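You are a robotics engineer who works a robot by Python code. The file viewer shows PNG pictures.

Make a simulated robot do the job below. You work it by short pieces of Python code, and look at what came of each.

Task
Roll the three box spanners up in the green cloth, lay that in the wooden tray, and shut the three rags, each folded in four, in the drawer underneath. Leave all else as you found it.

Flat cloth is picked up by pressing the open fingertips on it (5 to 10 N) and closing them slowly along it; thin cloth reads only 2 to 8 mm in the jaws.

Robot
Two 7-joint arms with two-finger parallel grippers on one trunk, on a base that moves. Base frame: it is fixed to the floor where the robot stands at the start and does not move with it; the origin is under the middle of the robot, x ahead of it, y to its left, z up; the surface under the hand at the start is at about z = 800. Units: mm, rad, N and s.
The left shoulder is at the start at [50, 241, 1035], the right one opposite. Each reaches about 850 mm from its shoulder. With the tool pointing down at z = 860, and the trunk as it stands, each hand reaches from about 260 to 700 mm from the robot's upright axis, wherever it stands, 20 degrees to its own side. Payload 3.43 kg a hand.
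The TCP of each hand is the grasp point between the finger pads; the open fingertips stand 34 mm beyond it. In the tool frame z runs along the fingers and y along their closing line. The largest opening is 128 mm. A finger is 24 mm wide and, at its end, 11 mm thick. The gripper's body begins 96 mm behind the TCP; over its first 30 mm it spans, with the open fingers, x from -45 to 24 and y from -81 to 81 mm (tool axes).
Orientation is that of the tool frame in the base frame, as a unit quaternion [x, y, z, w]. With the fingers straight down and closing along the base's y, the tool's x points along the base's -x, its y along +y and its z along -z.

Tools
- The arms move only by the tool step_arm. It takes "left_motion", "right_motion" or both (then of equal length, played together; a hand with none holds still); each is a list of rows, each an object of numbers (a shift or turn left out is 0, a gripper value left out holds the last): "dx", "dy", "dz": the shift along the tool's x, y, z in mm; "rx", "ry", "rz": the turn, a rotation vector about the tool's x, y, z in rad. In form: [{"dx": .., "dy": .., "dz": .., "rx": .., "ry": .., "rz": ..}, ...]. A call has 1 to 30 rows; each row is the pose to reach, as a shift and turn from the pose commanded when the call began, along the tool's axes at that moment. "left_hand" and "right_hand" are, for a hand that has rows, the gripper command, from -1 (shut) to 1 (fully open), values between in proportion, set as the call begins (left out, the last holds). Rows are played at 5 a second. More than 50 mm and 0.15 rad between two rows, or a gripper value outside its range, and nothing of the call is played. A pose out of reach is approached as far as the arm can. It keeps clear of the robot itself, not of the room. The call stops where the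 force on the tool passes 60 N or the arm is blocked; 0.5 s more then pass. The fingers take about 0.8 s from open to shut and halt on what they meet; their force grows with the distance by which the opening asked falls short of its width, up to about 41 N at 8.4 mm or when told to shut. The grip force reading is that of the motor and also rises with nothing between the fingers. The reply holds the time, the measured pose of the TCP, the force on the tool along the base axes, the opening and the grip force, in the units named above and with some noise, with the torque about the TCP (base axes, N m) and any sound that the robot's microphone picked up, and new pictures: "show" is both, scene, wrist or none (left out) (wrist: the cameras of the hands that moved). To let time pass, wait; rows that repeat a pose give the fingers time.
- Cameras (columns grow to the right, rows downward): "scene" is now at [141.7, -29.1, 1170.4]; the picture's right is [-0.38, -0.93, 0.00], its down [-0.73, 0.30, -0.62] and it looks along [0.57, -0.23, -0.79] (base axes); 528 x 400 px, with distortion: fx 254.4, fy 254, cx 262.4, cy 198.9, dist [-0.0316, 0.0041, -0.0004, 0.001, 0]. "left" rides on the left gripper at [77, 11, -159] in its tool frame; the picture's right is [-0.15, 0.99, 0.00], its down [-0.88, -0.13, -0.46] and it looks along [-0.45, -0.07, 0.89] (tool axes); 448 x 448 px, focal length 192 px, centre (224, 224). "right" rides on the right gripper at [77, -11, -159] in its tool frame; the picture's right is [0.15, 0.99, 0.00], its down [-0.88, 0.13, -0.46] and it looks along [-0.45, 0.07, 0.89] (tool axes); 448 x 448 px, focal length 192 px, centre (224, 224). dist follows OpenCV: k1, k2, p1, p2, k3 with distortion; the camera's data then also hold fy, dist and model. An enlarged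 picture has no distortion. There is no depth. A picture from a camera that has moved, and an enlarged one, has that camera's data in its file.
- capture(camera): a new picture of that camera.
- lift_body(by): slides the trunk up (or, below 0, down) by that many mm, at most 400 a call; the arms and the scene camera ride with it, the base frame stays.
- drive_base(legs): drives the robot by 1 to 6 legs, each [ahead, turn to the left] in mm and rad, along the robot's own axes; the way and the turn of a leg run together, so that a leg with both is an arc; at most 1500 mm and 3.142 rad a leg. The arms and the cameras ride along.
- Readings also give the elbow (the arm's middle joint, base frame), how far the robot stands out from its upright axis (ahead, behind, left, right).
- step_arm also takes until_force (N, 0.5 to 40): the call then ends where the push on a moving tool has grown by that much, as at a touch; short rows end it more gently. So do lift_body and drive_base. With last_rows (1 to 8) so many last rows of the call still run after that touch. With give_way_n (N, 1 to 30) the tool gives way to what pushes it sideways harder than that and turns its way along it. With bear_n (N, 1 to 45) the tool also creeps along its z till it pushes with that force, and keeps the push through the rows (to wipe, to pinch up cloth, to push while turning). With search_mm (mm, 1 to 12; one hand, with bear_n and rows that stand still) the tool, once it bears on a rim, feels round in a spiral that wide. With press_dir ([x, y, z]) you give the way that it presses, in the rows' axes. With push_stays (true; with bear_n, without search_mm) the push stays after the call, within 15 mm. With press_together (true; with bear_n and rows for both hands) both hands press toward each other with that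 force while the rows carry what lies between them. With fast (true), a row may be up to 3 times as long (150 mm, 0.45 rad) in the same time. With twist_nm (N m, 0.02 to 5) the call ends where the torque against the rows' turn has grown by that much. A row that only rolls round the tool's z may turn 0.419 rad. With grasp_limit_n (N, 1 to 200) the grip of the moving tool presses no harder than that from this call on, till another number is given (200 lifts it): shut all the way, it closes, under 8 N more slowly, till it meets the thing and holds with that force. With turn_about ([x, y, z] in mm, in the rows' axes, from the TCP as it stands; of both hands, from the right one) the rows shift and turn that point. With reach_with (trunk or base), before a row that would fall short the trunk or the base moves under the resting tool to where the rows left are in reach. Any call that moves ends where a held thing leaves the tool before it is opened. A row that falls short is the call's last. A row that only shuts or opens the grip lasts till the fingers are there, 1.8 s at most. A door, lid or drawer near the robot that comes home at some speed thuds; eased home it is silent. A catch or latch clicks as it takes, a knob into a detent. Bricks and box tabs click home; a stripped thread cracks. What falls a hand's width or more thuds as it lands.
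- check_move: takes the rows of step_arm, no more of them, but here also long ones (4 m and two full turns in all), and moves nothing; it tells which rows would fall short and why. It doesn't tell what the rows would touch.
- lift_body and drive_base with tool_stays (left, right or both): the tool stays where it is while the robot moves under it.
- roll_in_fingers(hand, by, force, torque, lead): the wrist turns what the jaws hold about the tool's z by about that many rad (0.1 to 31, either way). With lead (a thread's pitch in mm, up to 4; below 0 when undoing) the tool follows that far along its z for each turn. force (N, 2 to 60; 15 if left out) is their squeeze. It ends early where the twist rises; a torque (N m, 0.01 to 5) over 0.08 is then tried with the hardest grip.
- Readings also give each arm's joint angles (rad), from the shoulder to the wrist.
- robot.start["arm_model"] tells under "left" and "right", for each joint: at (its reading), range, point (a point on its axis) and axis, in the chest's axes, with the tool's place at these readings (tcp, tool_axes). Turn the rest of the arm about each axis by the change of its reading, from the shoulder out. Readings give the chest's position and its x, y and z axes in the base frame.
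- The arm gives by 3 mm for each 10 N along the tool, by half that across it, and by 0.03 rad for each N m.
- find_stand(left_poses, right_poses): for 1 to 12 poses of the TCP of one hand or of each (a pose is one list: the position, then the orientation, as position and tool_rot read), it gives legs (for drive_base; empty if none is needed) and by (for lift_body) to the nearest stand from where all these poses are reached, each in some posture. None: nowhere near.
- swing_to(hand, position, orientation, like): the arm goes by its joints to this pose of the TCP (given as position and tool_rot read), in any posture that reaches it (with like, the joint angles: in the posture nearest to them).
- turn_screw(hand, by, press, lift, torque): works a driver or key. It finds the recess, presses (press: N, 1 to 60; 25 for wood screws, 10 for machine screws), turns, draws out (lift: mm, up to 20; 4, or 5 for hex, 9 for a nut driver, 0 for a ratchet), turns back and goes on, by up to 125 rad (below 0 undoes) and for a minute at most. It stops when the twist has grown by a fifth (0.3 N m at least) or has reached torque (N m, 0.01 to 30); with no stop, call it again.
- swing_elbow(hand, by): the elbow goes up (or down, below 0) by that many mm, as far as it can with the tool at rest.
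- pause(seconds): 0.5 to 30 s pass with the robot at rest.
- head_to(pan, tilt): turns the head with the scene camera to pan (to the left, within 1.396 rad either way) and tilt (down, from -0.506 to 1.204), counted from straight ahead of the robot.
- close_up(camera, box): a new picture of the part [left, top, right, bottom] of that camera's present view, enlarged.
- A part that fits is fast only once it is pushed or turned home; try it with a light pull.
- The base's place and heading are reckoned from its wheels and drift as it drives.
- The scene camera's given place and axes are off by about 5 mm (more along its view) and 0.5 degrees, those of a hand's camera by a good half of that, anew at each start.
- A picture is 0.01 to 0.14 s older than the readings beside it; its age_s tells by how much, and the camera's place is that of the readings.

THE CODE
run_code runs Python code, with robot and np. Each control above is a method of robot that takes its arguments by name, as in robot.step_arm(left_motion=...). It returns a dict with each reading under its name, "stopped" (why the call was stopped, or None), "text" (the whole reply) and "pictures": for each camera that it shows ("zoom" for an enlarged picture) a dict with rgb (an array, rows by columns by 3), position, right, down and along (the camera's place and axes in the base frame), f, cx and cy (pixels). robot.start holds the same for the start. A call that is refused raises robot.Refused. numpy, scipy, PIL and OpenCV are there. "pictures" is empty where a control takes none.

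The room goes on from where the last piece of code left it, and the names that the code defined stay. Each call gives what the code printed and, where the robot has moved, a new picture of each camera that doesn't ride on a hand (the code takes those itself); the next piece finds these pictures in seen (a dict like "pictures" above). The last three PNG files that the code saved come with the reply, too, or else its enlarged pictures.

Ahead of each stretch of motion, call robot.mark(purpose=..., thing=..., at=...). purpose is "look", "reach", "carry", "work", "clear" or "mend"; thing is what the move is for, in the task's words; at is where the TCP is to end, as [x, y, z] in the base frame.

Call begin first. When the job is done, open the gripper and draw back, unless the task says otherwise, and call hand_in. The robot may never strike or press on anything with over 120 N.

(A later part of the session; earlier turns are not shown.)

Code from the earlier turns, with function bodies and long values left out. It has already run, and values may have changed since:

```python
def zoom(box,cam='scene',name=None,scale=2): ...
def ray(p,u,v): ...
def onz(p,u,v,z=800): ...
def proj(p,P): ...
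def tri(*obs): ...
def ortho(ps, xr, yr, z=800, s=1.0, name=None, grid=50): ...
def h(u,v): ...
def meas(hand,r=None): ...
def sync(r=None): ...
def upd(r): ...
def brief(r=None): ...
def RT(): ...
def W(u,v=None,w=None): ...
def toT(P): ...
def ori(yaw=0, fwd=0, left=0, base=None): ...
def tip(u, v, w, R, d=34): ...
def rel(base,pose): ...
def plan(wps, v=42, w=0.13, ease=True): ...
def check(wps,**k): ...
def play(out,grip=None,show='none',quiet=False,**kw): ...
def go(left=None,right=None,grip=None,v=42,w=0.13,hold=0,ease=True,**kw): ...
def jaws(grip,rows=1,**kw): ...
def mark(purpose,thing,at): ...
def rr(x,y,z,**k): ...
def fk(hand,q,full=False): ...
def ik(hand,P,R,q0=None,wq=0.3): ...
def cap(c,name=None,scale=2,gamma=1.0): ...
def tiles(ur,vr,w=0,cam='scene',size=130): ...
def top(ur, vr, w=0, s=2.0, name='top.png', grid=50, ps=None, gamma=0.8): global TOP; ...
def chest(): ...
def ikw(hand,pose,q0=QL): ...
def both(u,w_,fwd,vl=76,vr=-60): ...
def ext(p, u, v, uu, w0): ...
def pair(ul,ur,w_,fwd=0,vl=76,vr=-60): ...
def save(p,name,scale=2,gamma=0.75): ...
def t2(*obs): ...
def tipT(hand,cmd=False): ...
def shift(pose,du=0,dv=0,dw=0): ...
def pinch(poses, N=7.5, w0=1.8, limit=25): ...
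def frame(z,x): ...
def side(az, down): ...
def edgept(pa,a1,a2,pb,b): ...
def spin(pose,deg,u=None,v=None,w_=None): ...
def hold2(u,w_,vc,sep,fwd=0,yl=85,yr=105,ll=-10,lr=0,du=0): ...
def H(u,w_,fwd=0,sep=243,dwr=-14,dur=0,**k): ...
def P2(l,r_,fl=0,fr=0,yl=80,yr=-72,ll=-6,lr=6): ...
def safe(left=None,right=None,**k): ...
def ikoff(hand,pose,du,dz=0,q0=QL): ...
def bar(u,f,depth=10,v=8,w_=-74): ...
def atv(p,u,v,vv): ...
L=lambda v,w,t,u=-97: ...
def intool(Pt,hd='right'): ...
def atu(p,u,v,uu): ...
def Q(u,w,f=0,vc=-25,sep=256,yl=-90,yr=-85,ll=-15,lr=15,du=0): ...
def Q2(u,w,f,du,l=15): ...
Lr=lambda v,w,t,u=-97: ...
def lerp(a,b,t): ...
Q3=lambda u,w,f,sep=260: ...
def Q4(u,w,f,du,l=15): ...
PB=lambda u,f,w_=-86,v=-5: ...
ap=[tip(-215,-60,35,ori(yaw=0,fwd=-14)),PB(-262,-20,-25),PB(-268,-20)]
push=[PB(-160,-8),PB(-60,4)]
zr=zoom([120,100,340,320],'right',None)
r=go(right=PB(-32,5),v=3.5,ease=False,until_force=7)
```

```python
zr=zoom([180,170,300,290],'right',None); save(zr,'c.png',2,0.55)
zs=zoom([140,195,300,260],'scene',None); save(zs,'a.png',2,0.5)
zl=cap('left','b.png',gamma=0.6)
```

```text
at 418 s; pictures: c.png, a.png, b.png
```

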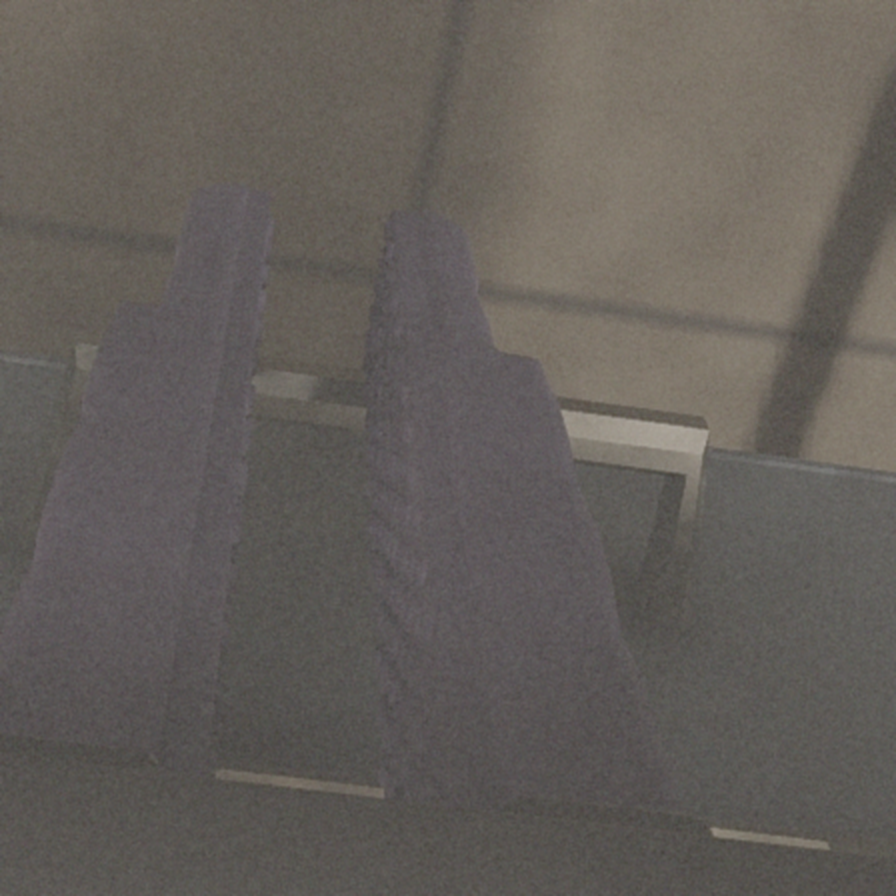

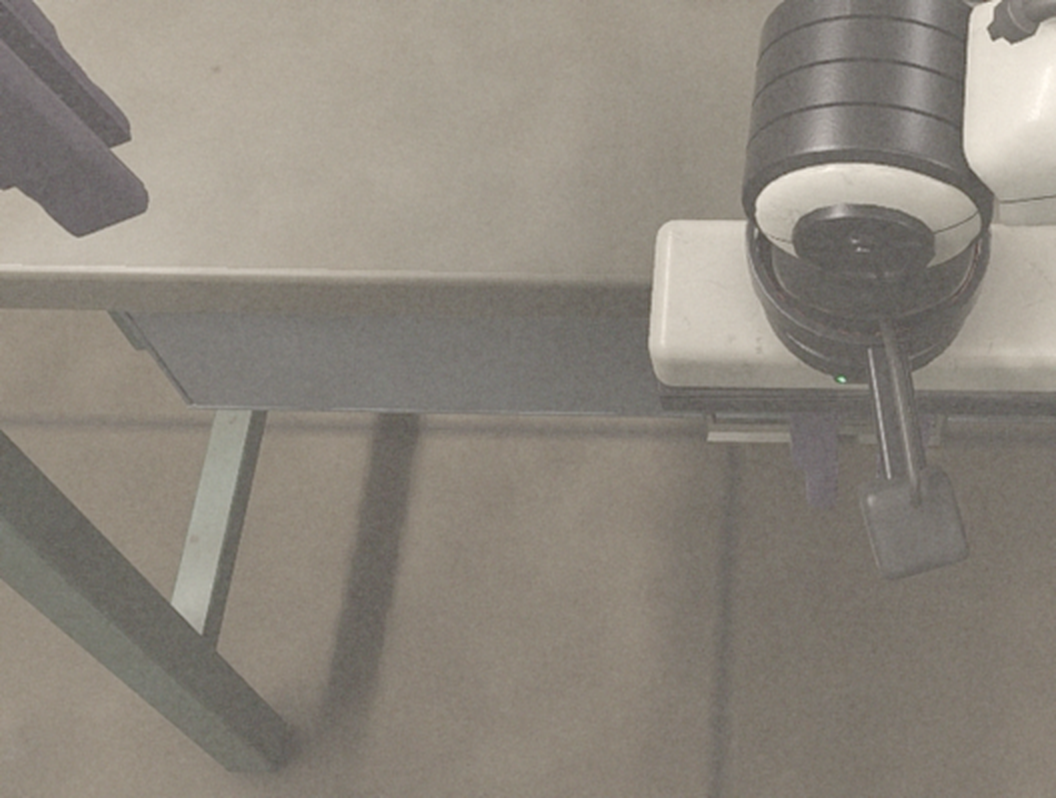

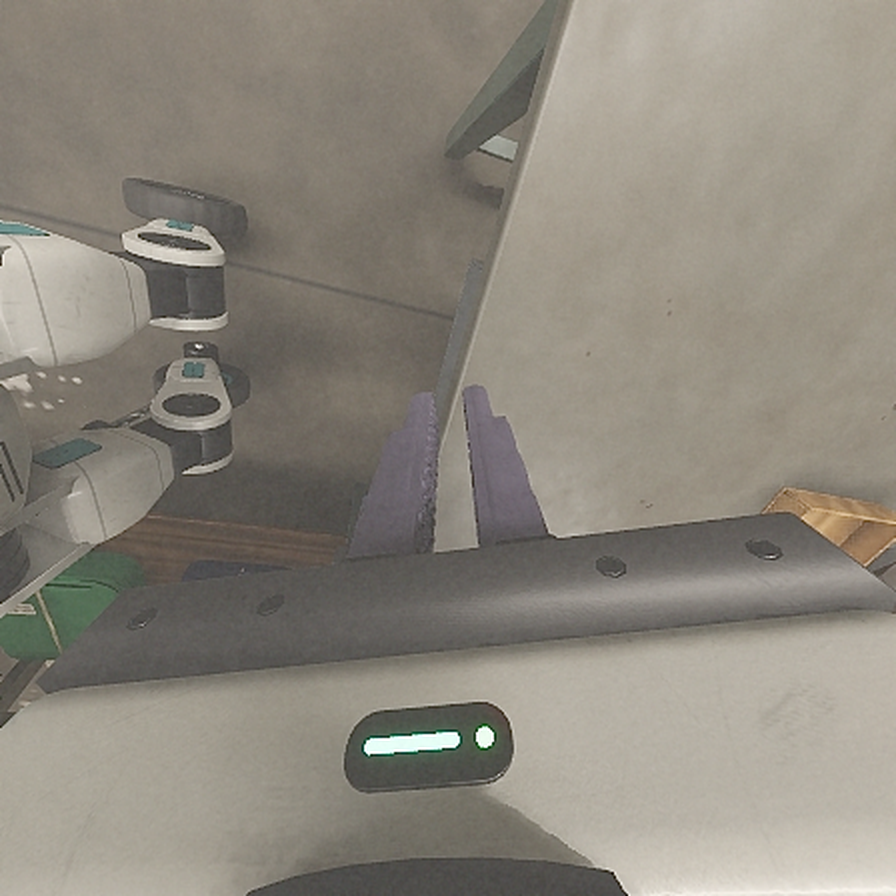

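```python
print(t2((zr,706,432),(zs,708,437)), toT(onz(zr,*h(700,445),800-74)), toT(onz(zs,*h(712,435),800-74)))
print('panel bottom', toT(onz(zs,*h(190,405),800-131)), toT(onz(zr,*h(800,460),800-131)))
```

```text
(array([-27.8,  53.1, -74.7]), array([0.7, 0.7])) [-26.6  52.7 -74. ] [-26.6  51.3 -74. ]
panel bottom [   8.6  283.2 -131. ] [   7.9   94.8 -131. ]
at 418 s; pictures: none, as the robot has not moved
```

```python
rw=[PB(-80,2,-70),tip(-120,-70,40,ori(yaw=0)),tip(-130,-200,120,ori(yaw=0))]
lw=[tip(-45,233,108,ori(yaw=-62,fwd=7,left=-3)),tip(-80,238,115,ori(yaw=-50,fwd=4,left=-2)),tip(-115,245,120,ori(yaw=-38))]
mark('clear','drawer',rw[-1][0])
r=safe(left=lw,right=rw,v=34,grip={'left':128,'right':128})
p=cap('scene','s.png')
z1=zoom([205,60,335,120],'scene',None); save(z1,'a.png',2,0.75)
z2=zoom([145,195,390,260],'scene',None); save(z2,'b.png',2,0.55)
```

```text
t 421.6 stopped None
  left T [-113.2  245.8  153.9] F [-0.8, 1.2, -0.6] open 127.5 gf 0.1 J [2.03, 1.03, -2.12, 2.29, 1.66, -1.31, 0.48]
  right T [-132.2 -201.4  152.5] F [-1.3, 2.5, 0.9] open 127.8 gf 0.0 J [1.53, 1.06, -1.56, 2.4, 1.53, -1.56, 1.38]
at 422 s; pictures: scene, s.png, a.png, b.png
```

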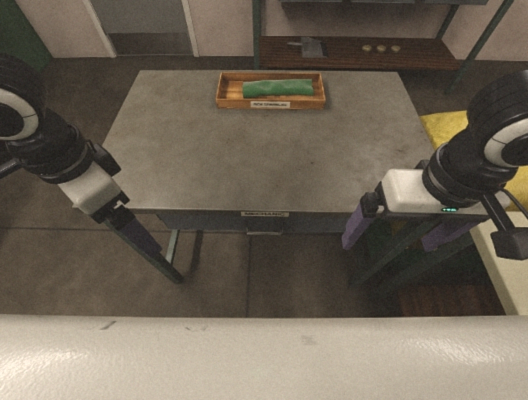

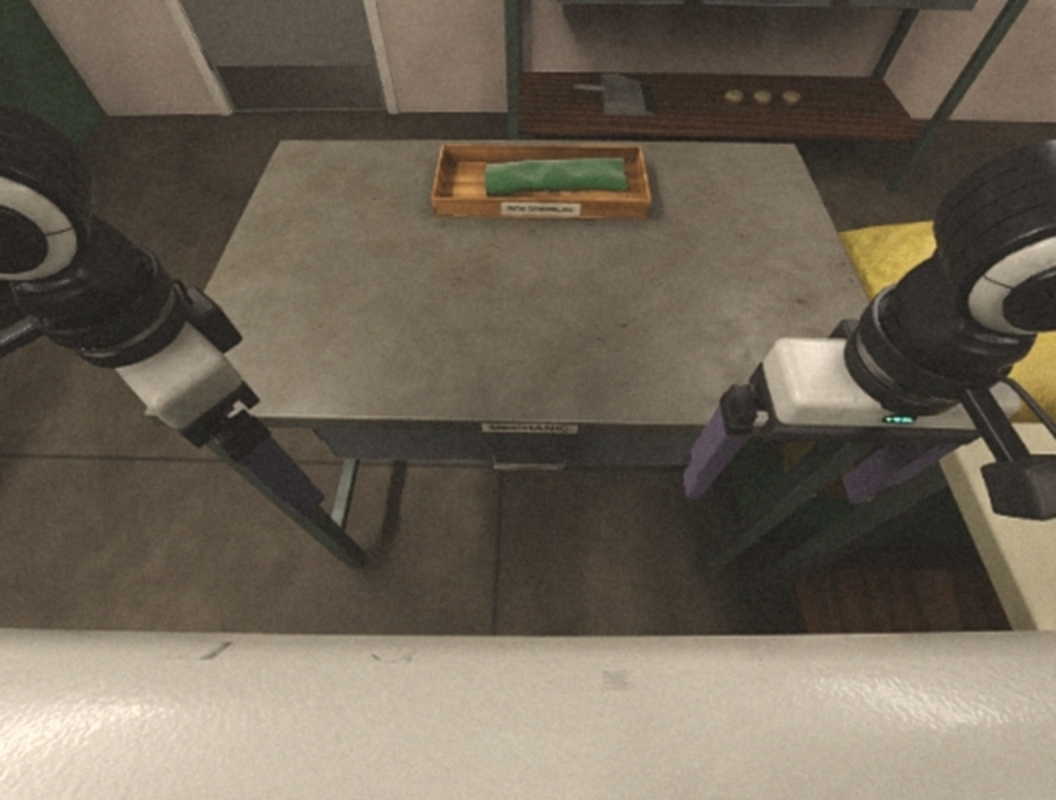

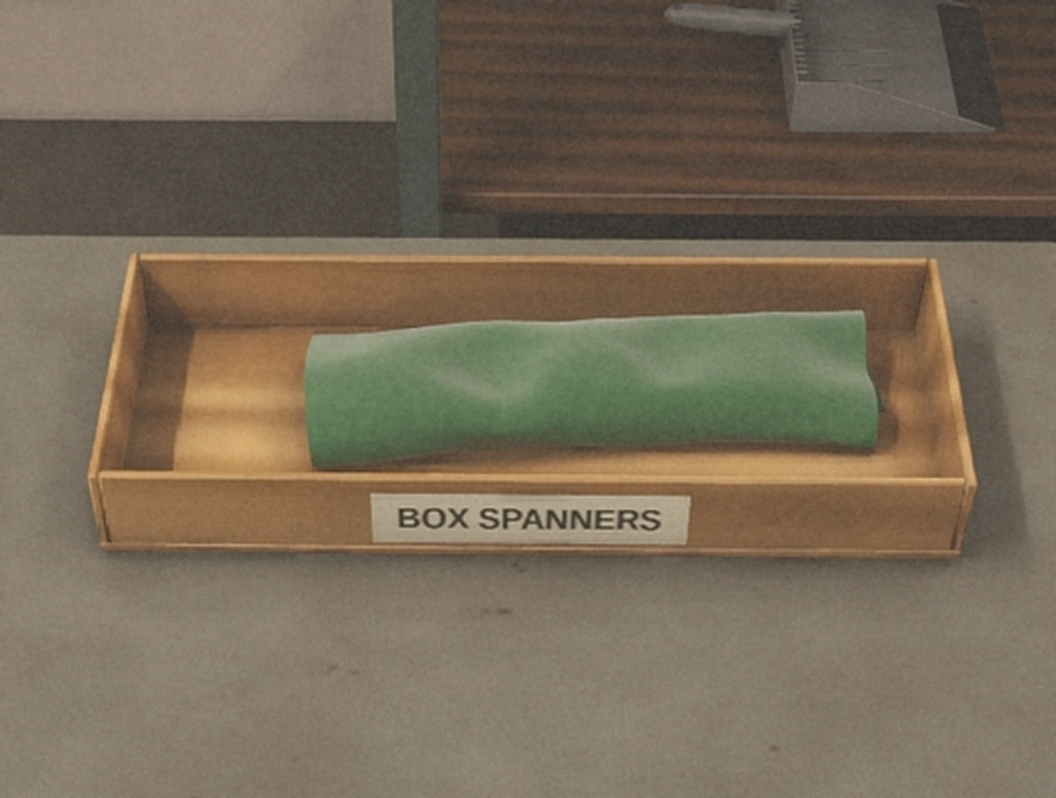

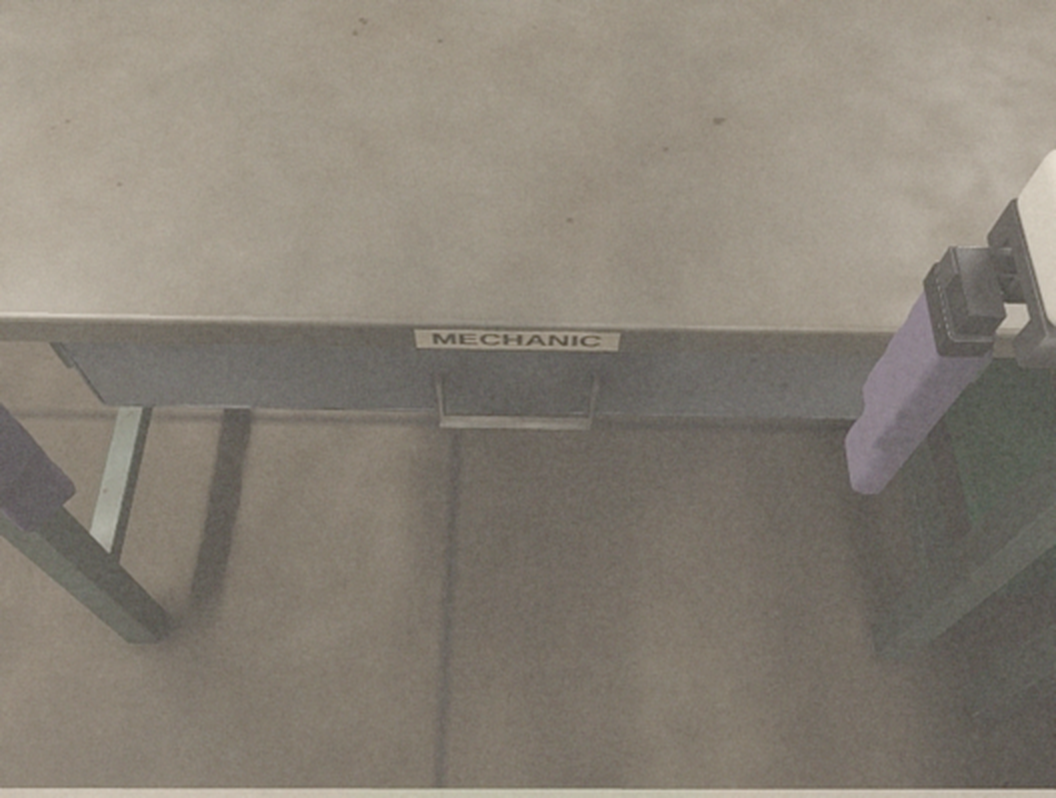

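```python
print(toT(onz(z2,*h(442,424),800-74)).round(1),toT(onz(z2,*h(589,426),800-74)).round(1))
```

```text
[-27.   51.7 -74. ] [-26.2 -36.6 -74. ]
at 422 s; pictures: none, as the robot has not moved
```

Request:
hand_in()

```text
Handed in.
```

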